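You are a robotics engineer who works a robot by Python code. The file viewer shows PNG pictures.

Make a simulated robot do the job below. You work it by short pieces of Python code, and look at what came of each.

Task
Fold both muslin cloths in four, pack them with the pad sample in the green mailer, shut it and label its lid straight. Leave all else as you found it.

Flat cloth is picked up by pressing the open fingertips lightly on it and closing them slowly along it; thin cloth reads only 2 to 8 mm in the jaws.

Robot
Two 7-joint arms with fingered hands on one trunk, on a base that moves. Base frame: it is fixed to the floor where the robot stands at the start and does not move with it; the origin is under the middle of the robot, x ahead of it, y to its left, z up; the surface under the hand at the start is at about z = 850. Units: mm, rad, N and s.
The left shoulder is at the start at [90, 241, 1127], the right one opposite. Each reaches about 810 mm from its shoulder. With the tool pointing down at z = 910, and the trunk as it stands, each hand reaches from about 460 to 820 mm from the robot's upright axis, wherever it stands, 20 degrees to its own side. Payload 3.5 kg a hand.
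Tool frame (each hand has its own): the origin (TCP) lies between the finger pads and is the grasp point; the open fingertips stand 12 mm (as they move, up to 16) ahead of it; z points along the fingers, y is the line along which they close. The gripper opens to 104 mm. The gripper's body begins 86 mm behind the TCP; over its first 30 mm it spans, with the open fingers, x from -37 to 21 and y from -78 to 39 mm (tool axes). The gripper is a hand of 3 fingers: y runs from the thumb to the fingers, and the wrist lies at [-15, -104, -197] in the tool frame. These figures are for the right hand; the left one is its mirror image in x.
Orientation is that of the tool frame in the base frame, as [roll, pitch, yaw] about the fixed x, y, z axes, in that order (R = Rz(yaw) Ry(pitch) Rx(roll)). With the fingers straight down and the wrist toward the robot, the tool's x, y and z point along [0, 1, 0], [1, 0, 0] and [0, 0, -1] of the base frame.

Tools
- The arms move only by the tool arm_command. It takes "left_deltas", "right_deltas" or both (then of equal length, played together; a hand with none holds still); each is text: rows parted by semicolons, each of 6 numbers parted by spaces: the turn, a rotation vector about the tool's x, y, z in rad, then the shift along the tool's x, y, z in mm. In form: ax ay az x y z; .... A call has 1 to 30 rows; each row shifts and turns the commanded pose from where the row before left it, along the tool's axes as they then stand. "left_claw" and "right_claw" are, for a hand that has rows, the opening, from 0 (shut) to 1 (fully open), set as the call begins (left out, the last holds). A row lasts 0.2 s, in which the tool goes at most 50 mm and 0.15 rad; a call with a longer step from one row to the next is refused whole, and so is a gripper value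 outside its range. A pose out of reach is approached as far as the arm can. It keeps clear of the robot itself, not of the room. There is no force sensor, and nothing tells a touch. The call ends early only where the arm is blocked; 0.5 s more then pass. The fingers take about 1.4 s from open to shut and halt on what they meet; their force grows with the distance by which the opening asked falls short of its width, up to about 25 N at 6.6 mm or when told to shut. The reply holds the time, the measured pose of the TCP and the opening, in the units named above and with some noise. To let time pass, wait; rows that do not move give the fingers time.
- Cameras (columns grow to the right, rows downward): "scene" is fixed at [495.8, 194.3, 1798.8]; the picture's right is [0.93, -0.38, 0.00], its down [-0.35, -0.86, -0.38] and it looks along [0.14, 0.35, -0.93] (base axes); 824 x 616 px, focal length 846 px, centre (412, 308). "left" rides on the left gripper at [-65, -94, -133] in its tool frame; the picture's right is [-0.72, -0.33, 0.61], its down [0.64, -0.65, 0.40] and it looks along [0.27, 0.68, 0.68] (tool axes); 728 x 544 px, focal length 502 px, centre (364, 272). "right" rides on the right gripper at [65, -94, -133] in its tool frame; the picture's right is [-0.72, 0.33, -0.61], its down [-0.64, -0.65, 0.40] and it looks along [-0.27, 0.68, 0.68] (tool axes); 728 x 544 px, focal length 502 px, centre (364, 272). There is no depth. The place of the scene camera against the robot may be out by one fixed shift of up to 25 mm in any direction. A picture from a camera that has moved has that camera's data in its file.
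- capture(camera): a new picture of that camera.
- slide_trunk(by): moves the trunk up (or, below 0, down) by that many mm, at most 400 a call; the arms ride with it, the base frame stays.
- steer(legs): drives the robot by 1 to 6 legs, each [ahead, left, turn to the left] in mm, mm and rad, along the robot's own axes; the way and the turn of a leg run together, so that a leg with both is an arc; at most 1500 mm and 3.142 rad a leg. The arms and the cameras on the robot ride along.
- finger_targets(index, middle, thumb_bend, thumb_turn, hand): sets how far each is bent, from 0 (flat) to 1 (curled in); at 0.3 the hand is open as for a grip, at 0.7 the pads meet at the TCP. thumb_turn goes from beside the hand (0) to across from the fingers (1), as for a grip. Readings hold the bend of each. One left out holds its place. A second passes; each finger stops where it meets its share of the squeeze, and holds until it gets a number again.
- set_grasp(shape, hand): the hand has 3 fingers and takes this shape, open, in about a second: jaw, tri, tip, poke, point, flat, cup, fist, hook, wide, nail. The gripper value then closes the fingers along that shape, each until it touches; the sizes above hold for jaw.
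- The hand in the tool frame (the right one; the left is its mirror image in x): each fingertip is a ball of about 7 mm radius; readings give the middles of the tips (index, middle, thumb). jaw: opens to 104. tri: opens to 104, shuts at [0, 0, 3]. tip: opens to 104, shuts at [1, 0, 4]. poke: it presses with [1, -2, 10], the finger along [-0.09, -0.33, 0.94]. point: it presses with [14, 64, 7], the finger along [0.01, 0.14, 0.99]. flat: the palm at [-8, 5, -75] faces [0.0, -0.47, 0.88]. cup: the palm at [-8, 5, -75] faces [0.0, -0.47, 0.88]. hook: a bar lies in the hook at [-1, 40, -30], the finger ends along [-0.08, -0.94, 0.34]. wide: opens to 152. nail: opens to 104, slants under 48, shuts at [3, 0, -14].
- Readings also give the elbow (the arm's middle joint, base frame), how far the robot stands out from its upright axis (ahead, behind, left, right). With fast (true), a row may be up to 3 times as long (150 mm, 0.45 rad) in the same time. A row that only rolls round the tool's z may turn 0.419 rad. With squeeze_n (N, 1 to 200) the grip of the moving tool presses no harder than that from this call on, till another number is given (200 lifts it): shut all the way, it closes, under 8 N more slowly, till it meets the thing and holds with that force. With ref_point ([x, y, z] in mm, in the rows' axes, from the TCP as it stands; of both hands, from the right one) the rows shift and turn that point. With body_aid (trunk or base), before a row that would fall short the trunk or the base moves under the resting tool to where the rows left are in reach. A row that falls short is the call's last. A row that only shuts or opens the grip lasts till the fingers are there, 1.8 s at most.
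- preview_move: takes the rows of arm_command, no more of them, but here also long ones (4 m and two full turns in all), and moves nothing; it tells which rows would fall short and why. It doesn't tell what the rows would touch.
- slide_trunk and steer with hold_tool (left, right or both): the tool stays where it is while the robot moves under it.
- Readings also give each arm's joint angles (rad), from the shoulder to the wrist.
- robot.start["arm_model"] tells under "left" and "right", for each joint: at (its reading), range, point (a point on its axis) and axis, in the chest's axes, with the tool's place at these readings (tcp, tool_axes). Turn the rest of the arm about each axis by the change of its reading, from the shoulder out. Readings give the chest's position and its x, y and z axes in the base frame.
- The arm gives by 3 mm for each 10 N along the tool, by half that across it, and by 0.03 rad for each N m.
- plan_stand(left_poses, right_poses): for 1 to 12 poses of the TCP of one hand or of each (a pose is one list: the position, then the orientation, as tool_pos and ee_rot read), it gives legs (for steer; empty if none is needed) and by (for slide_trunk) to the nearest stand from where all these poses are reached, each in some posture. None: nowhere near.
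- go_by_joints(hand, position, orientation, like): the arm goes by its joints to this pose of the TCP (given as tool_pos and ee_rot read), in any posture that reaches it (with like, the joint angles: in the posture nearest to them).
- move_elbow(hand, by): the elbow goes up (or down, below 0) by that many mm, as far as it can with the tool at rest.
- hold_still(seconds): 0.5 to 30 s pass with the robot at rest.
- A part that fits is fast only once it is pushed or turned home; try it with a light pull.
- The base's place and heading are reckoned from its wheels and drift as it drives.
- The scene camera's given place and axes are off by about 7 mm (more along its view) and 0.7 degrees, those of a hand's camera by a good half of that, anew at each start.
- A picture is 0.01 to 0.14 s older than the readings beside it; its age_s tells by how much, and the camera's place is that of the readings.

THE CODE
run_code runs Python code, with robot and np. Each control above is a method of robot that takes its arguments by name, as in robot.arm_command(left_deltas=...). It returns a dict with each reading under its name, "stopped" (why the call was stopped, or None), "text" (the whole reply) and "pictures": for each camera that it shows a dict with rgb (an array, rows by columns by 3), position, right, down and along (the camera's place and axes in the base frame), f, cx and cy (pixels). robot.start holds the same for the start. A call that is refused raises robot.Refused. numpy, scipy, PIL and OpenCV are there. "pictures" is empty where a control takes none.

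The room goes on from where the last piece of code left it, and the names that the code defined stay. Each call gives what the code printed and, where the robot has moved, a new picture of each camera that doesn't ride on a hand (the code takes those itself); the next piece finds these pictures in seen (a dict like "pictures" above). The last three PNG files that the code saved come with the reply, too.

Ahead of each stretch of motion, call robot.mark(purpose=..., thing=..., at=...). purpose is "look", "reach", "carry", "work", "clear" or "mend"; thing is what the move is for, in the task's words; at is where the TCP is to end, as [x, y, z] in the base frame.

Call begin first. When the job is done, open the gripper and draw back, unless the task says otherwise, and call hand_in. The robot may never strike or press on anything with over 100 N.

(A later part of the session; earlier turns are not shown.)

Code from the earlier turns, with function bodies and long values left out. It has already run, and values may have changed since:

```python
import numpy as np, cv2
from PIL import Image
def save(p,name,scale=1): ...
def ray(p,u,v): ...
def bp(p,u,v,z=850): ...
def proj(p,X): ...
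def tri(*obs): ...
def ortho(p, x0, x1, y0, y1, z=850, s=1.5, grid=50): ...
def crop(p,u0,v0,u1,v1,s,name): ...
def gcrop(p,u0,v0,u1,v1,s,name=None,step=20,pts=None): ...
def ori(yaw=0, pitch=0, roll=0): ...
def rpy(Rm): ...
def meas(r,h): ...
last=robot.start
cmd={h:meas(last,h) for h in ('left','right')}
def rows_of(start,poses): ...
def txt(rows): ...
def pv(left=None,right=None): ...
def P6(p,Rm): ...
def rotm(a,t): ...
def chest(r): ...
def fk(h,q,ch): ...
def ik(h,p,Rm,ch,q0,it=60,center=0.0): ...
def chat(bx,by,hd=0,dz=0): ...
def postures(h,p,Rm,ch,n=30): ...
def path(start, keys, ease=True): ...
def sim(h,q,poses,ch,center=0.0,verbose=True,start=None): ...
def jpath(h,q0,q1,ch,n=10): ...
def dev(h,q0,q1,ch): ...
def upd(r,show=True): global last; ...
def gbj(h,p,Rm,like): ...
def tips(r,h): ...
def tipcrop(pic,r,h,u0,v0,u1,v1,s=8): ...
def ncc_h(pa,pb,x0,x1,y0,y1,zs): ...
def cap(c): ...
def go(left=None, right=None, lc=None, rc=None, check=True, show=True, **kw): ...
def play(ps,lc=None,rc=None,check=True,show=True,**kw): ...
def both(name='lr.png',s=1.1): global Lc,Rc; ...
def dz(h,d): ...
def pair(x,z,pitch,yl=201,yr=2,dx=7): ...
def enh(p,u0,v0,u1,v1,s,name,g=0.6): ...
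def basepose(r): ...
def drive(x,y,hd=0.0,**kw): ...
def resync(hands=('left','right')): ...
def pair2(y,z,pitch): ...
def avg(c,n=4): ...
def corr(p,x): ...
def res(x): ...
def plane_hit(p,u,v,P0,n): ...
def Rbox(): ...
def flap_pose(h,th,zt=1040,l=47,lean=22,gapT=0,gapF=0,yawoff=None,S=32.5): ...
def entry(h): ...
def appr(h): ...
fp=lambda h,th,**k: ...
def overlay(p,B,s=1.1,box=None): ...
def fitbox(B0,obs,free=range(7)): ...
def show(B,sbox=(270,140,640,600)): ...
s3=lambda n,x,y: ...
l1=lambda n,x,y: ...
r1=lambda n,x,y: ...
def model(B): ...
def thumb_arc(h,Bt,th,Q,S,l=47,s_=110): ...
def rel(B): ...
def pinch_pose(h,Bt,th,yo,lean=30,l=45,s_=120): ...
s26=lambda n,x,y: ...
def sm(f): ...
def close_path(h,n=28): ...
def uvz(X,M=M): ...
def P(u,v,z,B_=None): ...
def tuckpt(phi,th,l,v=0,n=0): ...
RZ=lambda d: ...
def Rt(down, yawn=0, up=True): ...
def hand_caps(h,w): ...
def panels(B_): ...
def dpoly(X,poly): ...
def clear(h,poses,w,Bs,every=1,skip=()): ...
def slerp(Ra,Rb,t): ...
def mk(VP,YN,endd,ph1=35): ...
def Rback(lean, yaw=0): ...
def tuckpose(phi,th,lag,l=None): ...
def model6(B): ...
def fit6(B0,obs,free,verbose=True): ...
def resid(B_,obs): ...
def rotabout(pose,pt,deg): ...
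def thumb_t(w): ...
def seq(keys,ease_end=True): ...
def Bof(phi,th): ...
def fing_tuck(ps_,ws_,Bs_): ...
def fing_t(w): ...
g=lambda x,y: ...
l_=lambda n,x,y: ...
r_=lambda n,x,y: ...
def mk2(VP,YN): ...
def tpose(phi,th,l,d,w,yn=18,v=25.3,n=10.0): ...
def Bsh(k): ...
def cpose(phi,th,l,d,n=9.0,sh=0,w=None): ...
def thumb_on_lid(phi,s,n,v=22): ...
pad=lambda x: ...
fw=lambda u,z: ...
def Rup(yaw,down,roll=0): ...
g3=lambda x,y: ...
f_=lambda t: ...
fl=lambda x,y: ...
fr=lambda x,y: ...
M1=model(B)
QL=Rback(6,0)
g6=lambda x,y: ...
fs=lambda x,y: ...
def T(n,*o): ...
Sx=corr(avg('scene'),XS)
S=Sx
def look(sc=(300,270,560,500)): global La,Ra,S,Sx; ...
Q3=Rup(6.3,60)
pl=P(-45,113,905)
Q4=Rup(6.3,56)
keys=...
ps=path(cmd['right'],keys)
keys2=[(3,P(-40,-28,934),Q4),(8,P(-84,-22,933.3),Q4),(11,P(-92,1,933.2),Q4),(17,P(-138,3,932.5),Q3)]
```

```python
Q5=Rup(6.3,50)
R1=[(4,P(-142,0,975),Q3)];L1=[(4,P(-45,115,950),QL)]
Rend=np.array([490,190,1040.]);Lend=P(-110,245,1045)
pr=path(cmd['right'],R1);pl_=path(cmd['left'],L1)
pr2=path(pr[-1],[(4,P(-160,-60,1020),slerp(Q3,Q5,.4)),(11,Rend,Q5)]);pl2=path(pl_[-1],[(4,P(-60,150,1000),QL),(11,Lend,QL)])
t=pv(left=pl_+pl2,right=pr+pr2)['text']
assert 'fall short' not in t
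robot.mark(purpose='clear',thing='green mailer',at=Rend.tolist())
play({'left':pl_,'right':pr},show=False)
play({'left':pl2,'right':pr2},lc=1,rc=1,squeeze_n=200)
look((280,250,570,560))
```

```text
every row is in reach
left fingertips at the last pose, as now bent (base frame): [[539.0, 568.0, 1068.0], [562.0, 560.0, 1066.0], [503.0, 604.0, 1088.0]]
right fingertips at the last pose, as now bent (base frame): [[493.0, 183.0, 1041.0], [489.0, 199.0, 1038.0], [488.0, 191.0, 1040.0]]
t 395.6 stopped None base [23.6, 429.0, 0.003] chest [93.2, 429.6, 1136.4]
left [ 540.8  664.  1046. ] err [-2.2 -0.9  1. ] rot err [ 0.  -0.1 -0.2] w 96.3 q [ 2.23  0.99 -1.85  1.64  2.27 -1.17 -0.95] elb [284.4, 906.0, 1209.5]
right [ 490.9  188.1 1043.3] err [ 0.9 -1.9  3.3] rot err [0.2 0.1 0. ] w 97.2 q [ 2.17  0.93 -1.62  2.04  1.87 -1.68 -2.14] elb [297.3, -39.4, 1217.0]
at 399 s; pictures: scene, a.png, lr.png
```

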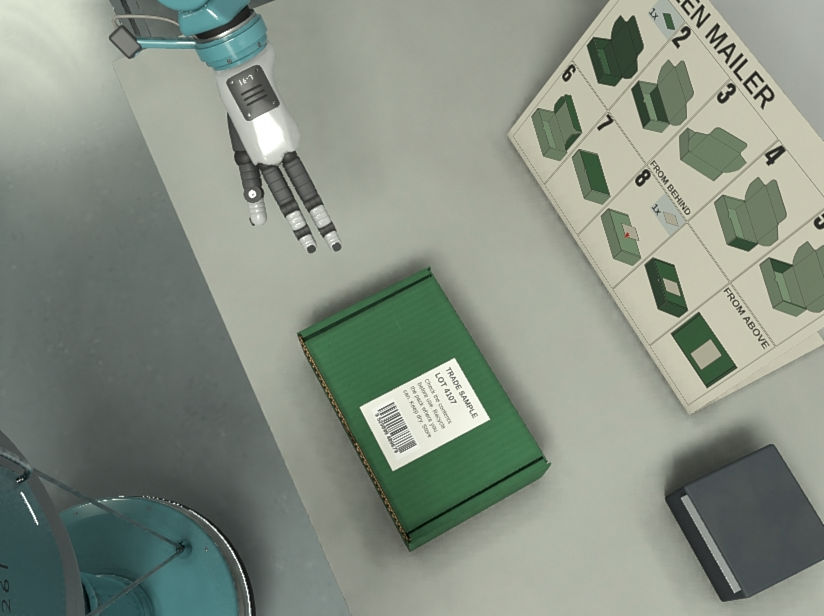

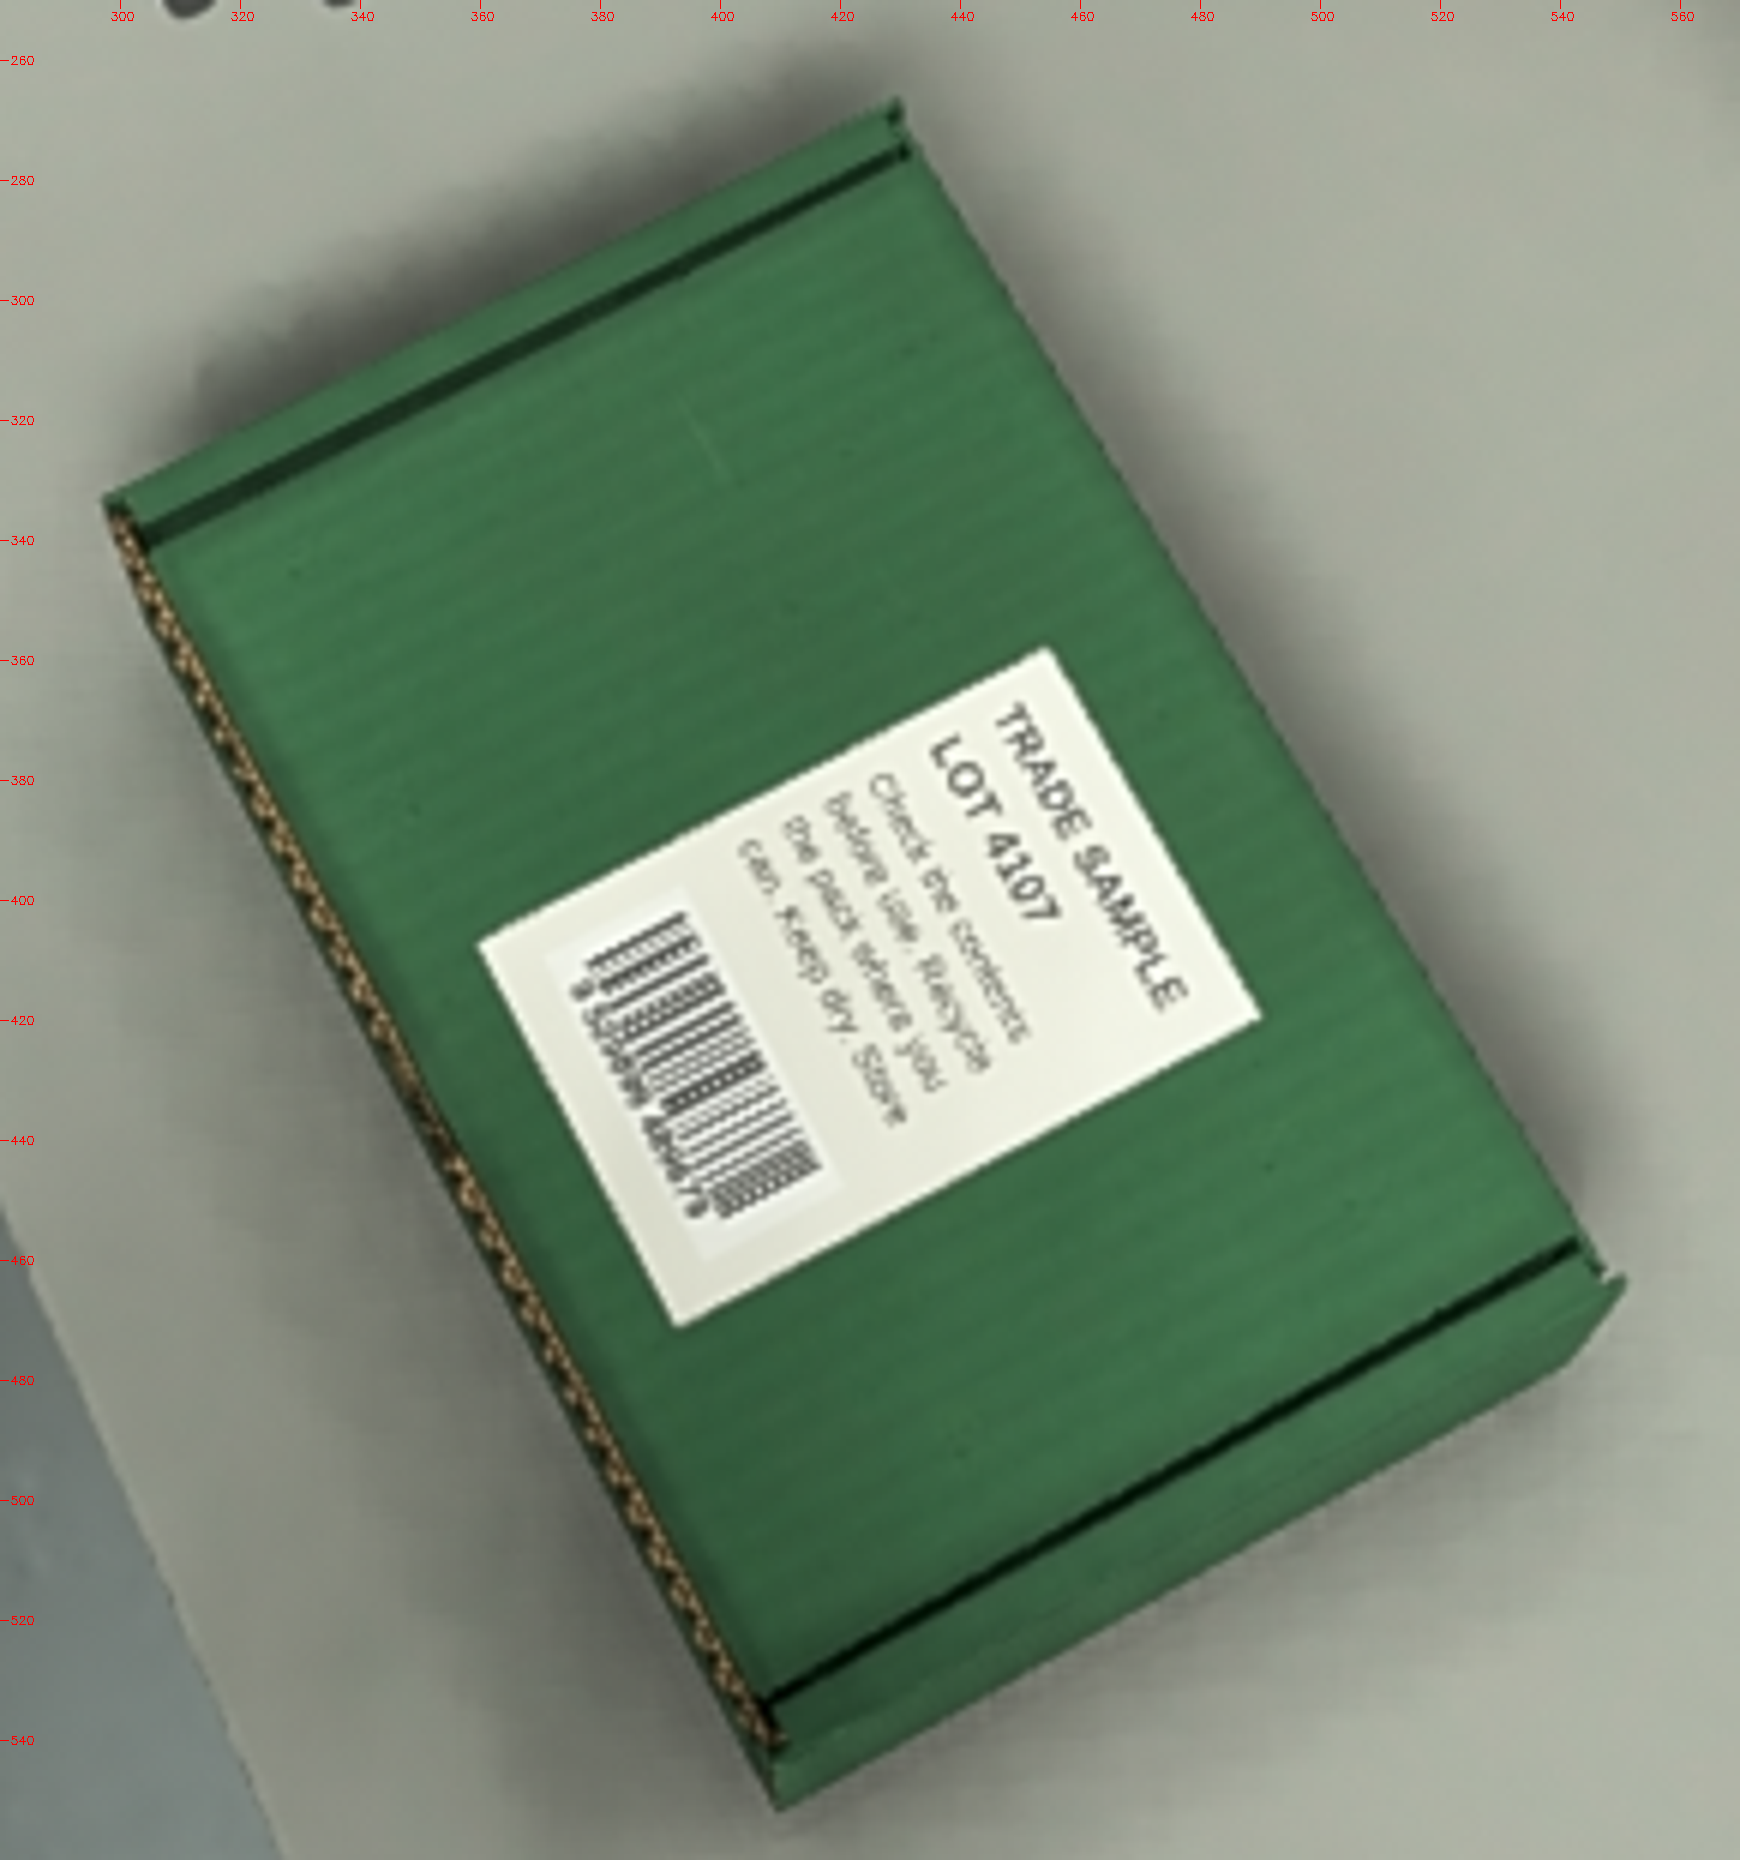

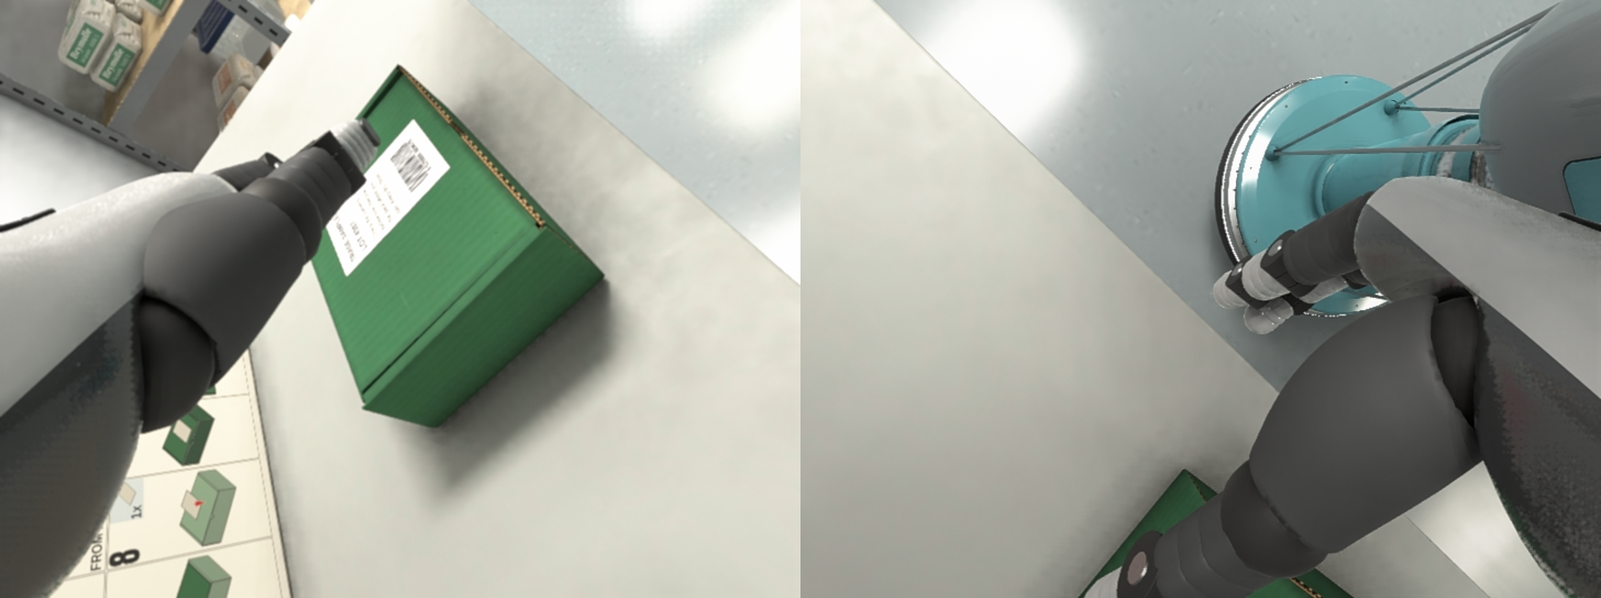

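```python
g=lambda x,y:(S,280+x/6,250+y/6)
C={k:uvz(bp(*g(*q),z=z),M1) for k,q,z in (('BL',(1047,645),925),('BR',(1261,1017),925),('FR',(678,1329),922),('FL',(476,944),922),
 ('hL',(908,157),926),('hR',(1577,1237),926),('fL',(150,549),921),('fR',(762,1697),921))}
print(C)
an=lambda a,b:np.degrees(np.arctan2(*(C[b]-C[a])[[1,0]]))
print('label long edges',an('FL','BL'),an('FR','BR'),'lid sides',an('fL','hL'),an('fR','hR'))
print('label short edges',an('BR','BL')-90,an('FR','FL')-90,'hinge/front',an('hR','hL')-90,an('fR','fL')-90)
T('BL',g(1047,645),fl(347,277));T('FL',g(476,944),fl(449,166));T('FR',g(678,1329),fl(414,119))
s0=robot.start['pictures']['scene']['rgb']
Image.fromarray(np.hstack([s0,Sx['rgb']])).save('cmp.png')
gcrop(Sx,590,190,790,420,6,'sheet.png');
```

```text
{'BL': array([-27.2,  19.6, 925. ]), 'BR': array([-28.5, -58. , 925. ]), 'FR': array([-143.5,  -56.7,  922. ]), 'FL': array([-142.6,   20.2,  922. ]), 'hL': array([ -2.4, 115.3, 926. ]), 'hR': array([  -0.8, -117.5,  926. ]), 'fL': array([-160.6,  114.7,  921. ]), 'fR': array([-160.2, -117.5,  921. ])}
label long edges -0.297895649392631 -0.6476638335736619 lid sides 0.21730279947552383 0.0
label short edges -0.9597621977128057 -0.6705311752542684 hinge/front 0.3937792260868349 0.09870064226956288
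BL [-27.1  19.9 923.3] [0.2 0.2]
FL [-142.6   20.3  921.7] [0. 0.]
FR [-143.8  -56.5  920.5] [0.4 0.4]
at 399 s; pictures: cmp.png, sheet.png
```

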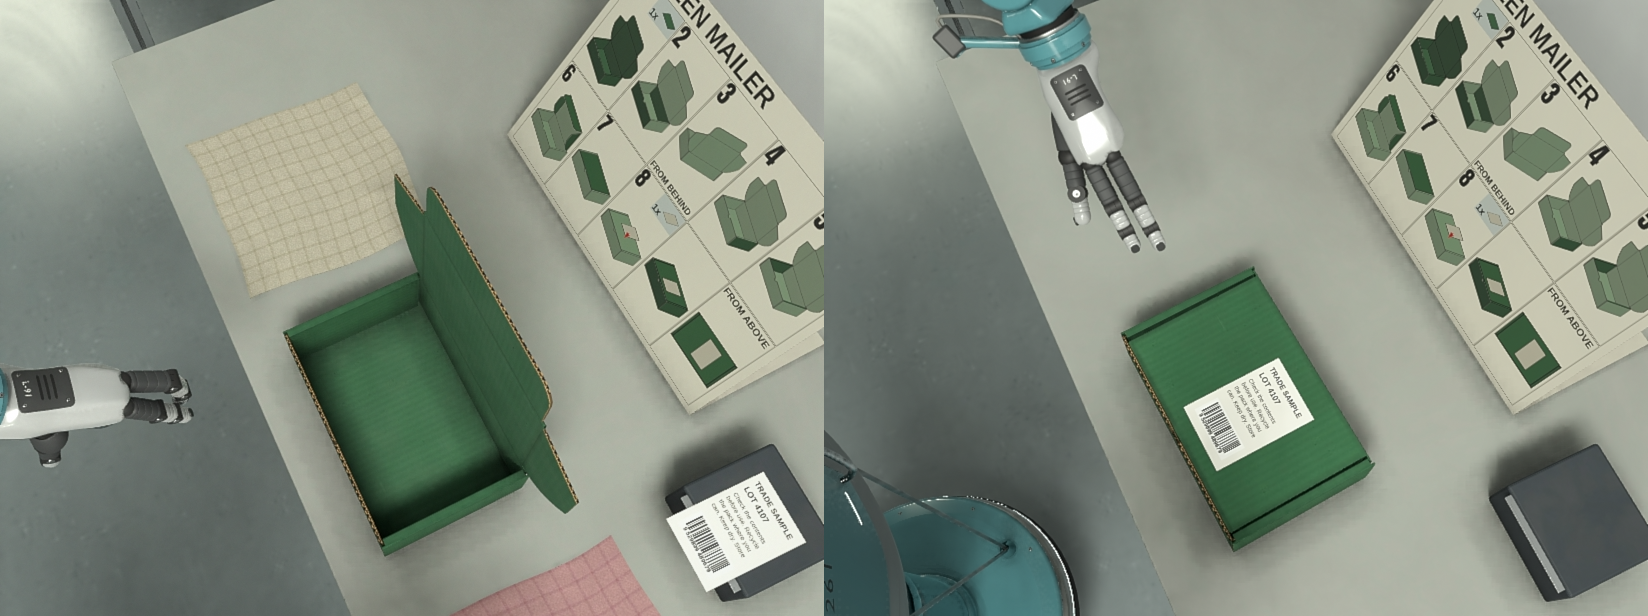

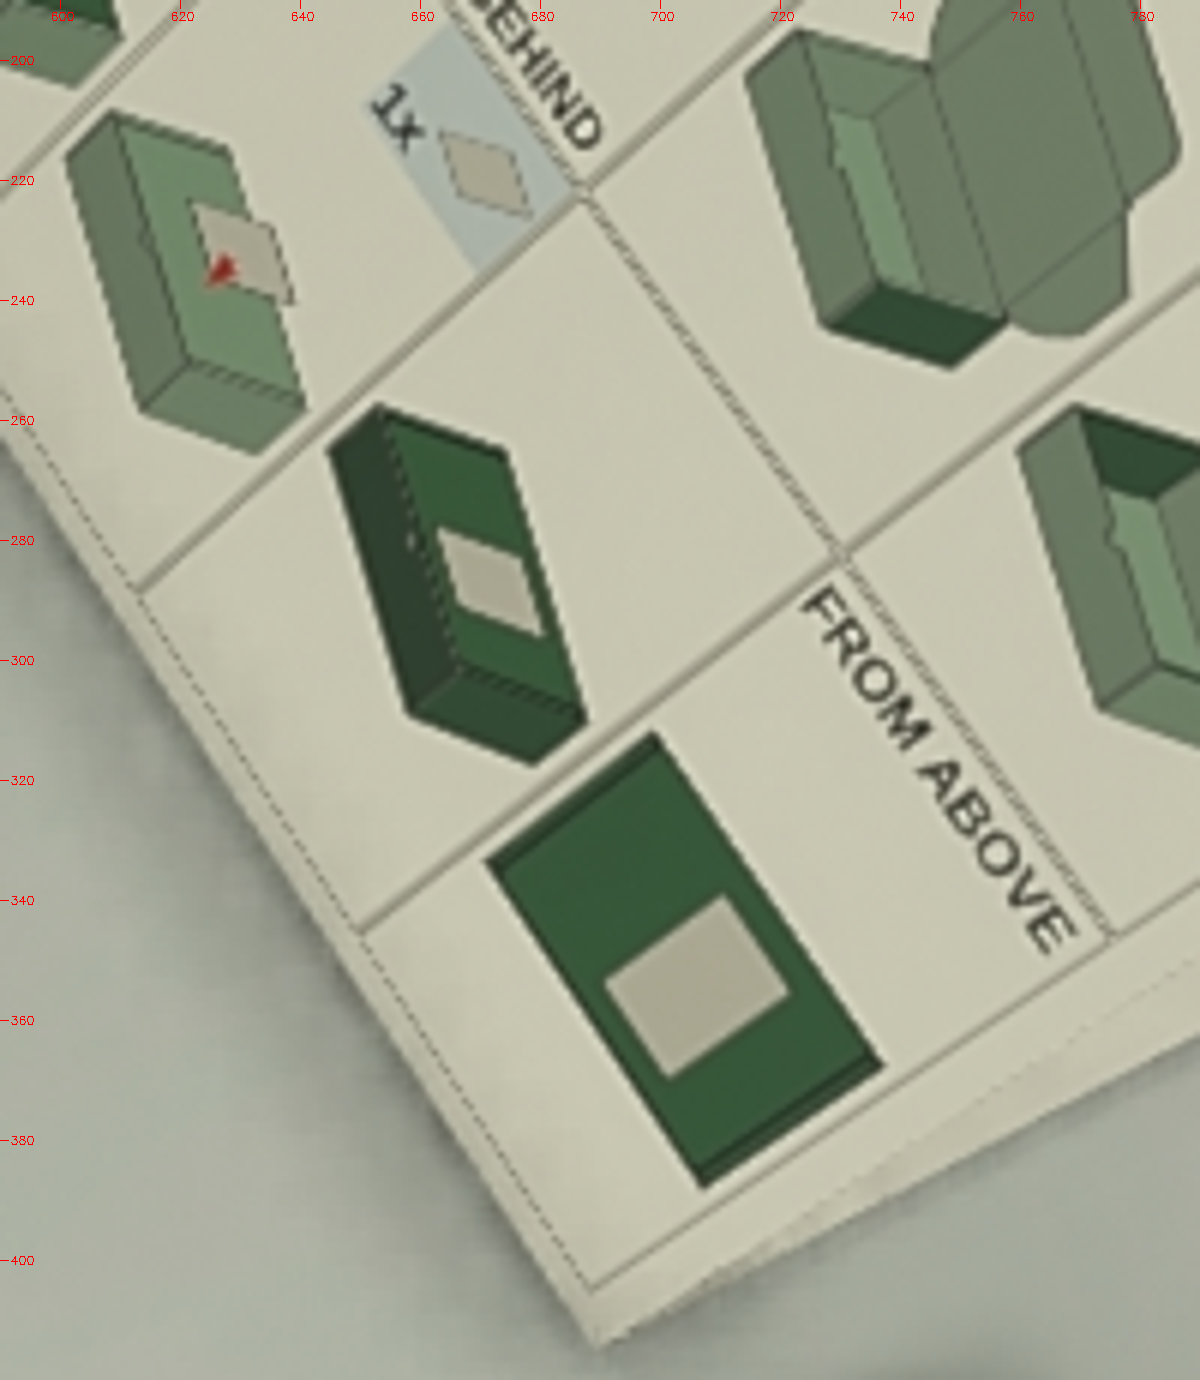

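Request:
hand_in()

```text
Handed in.
```

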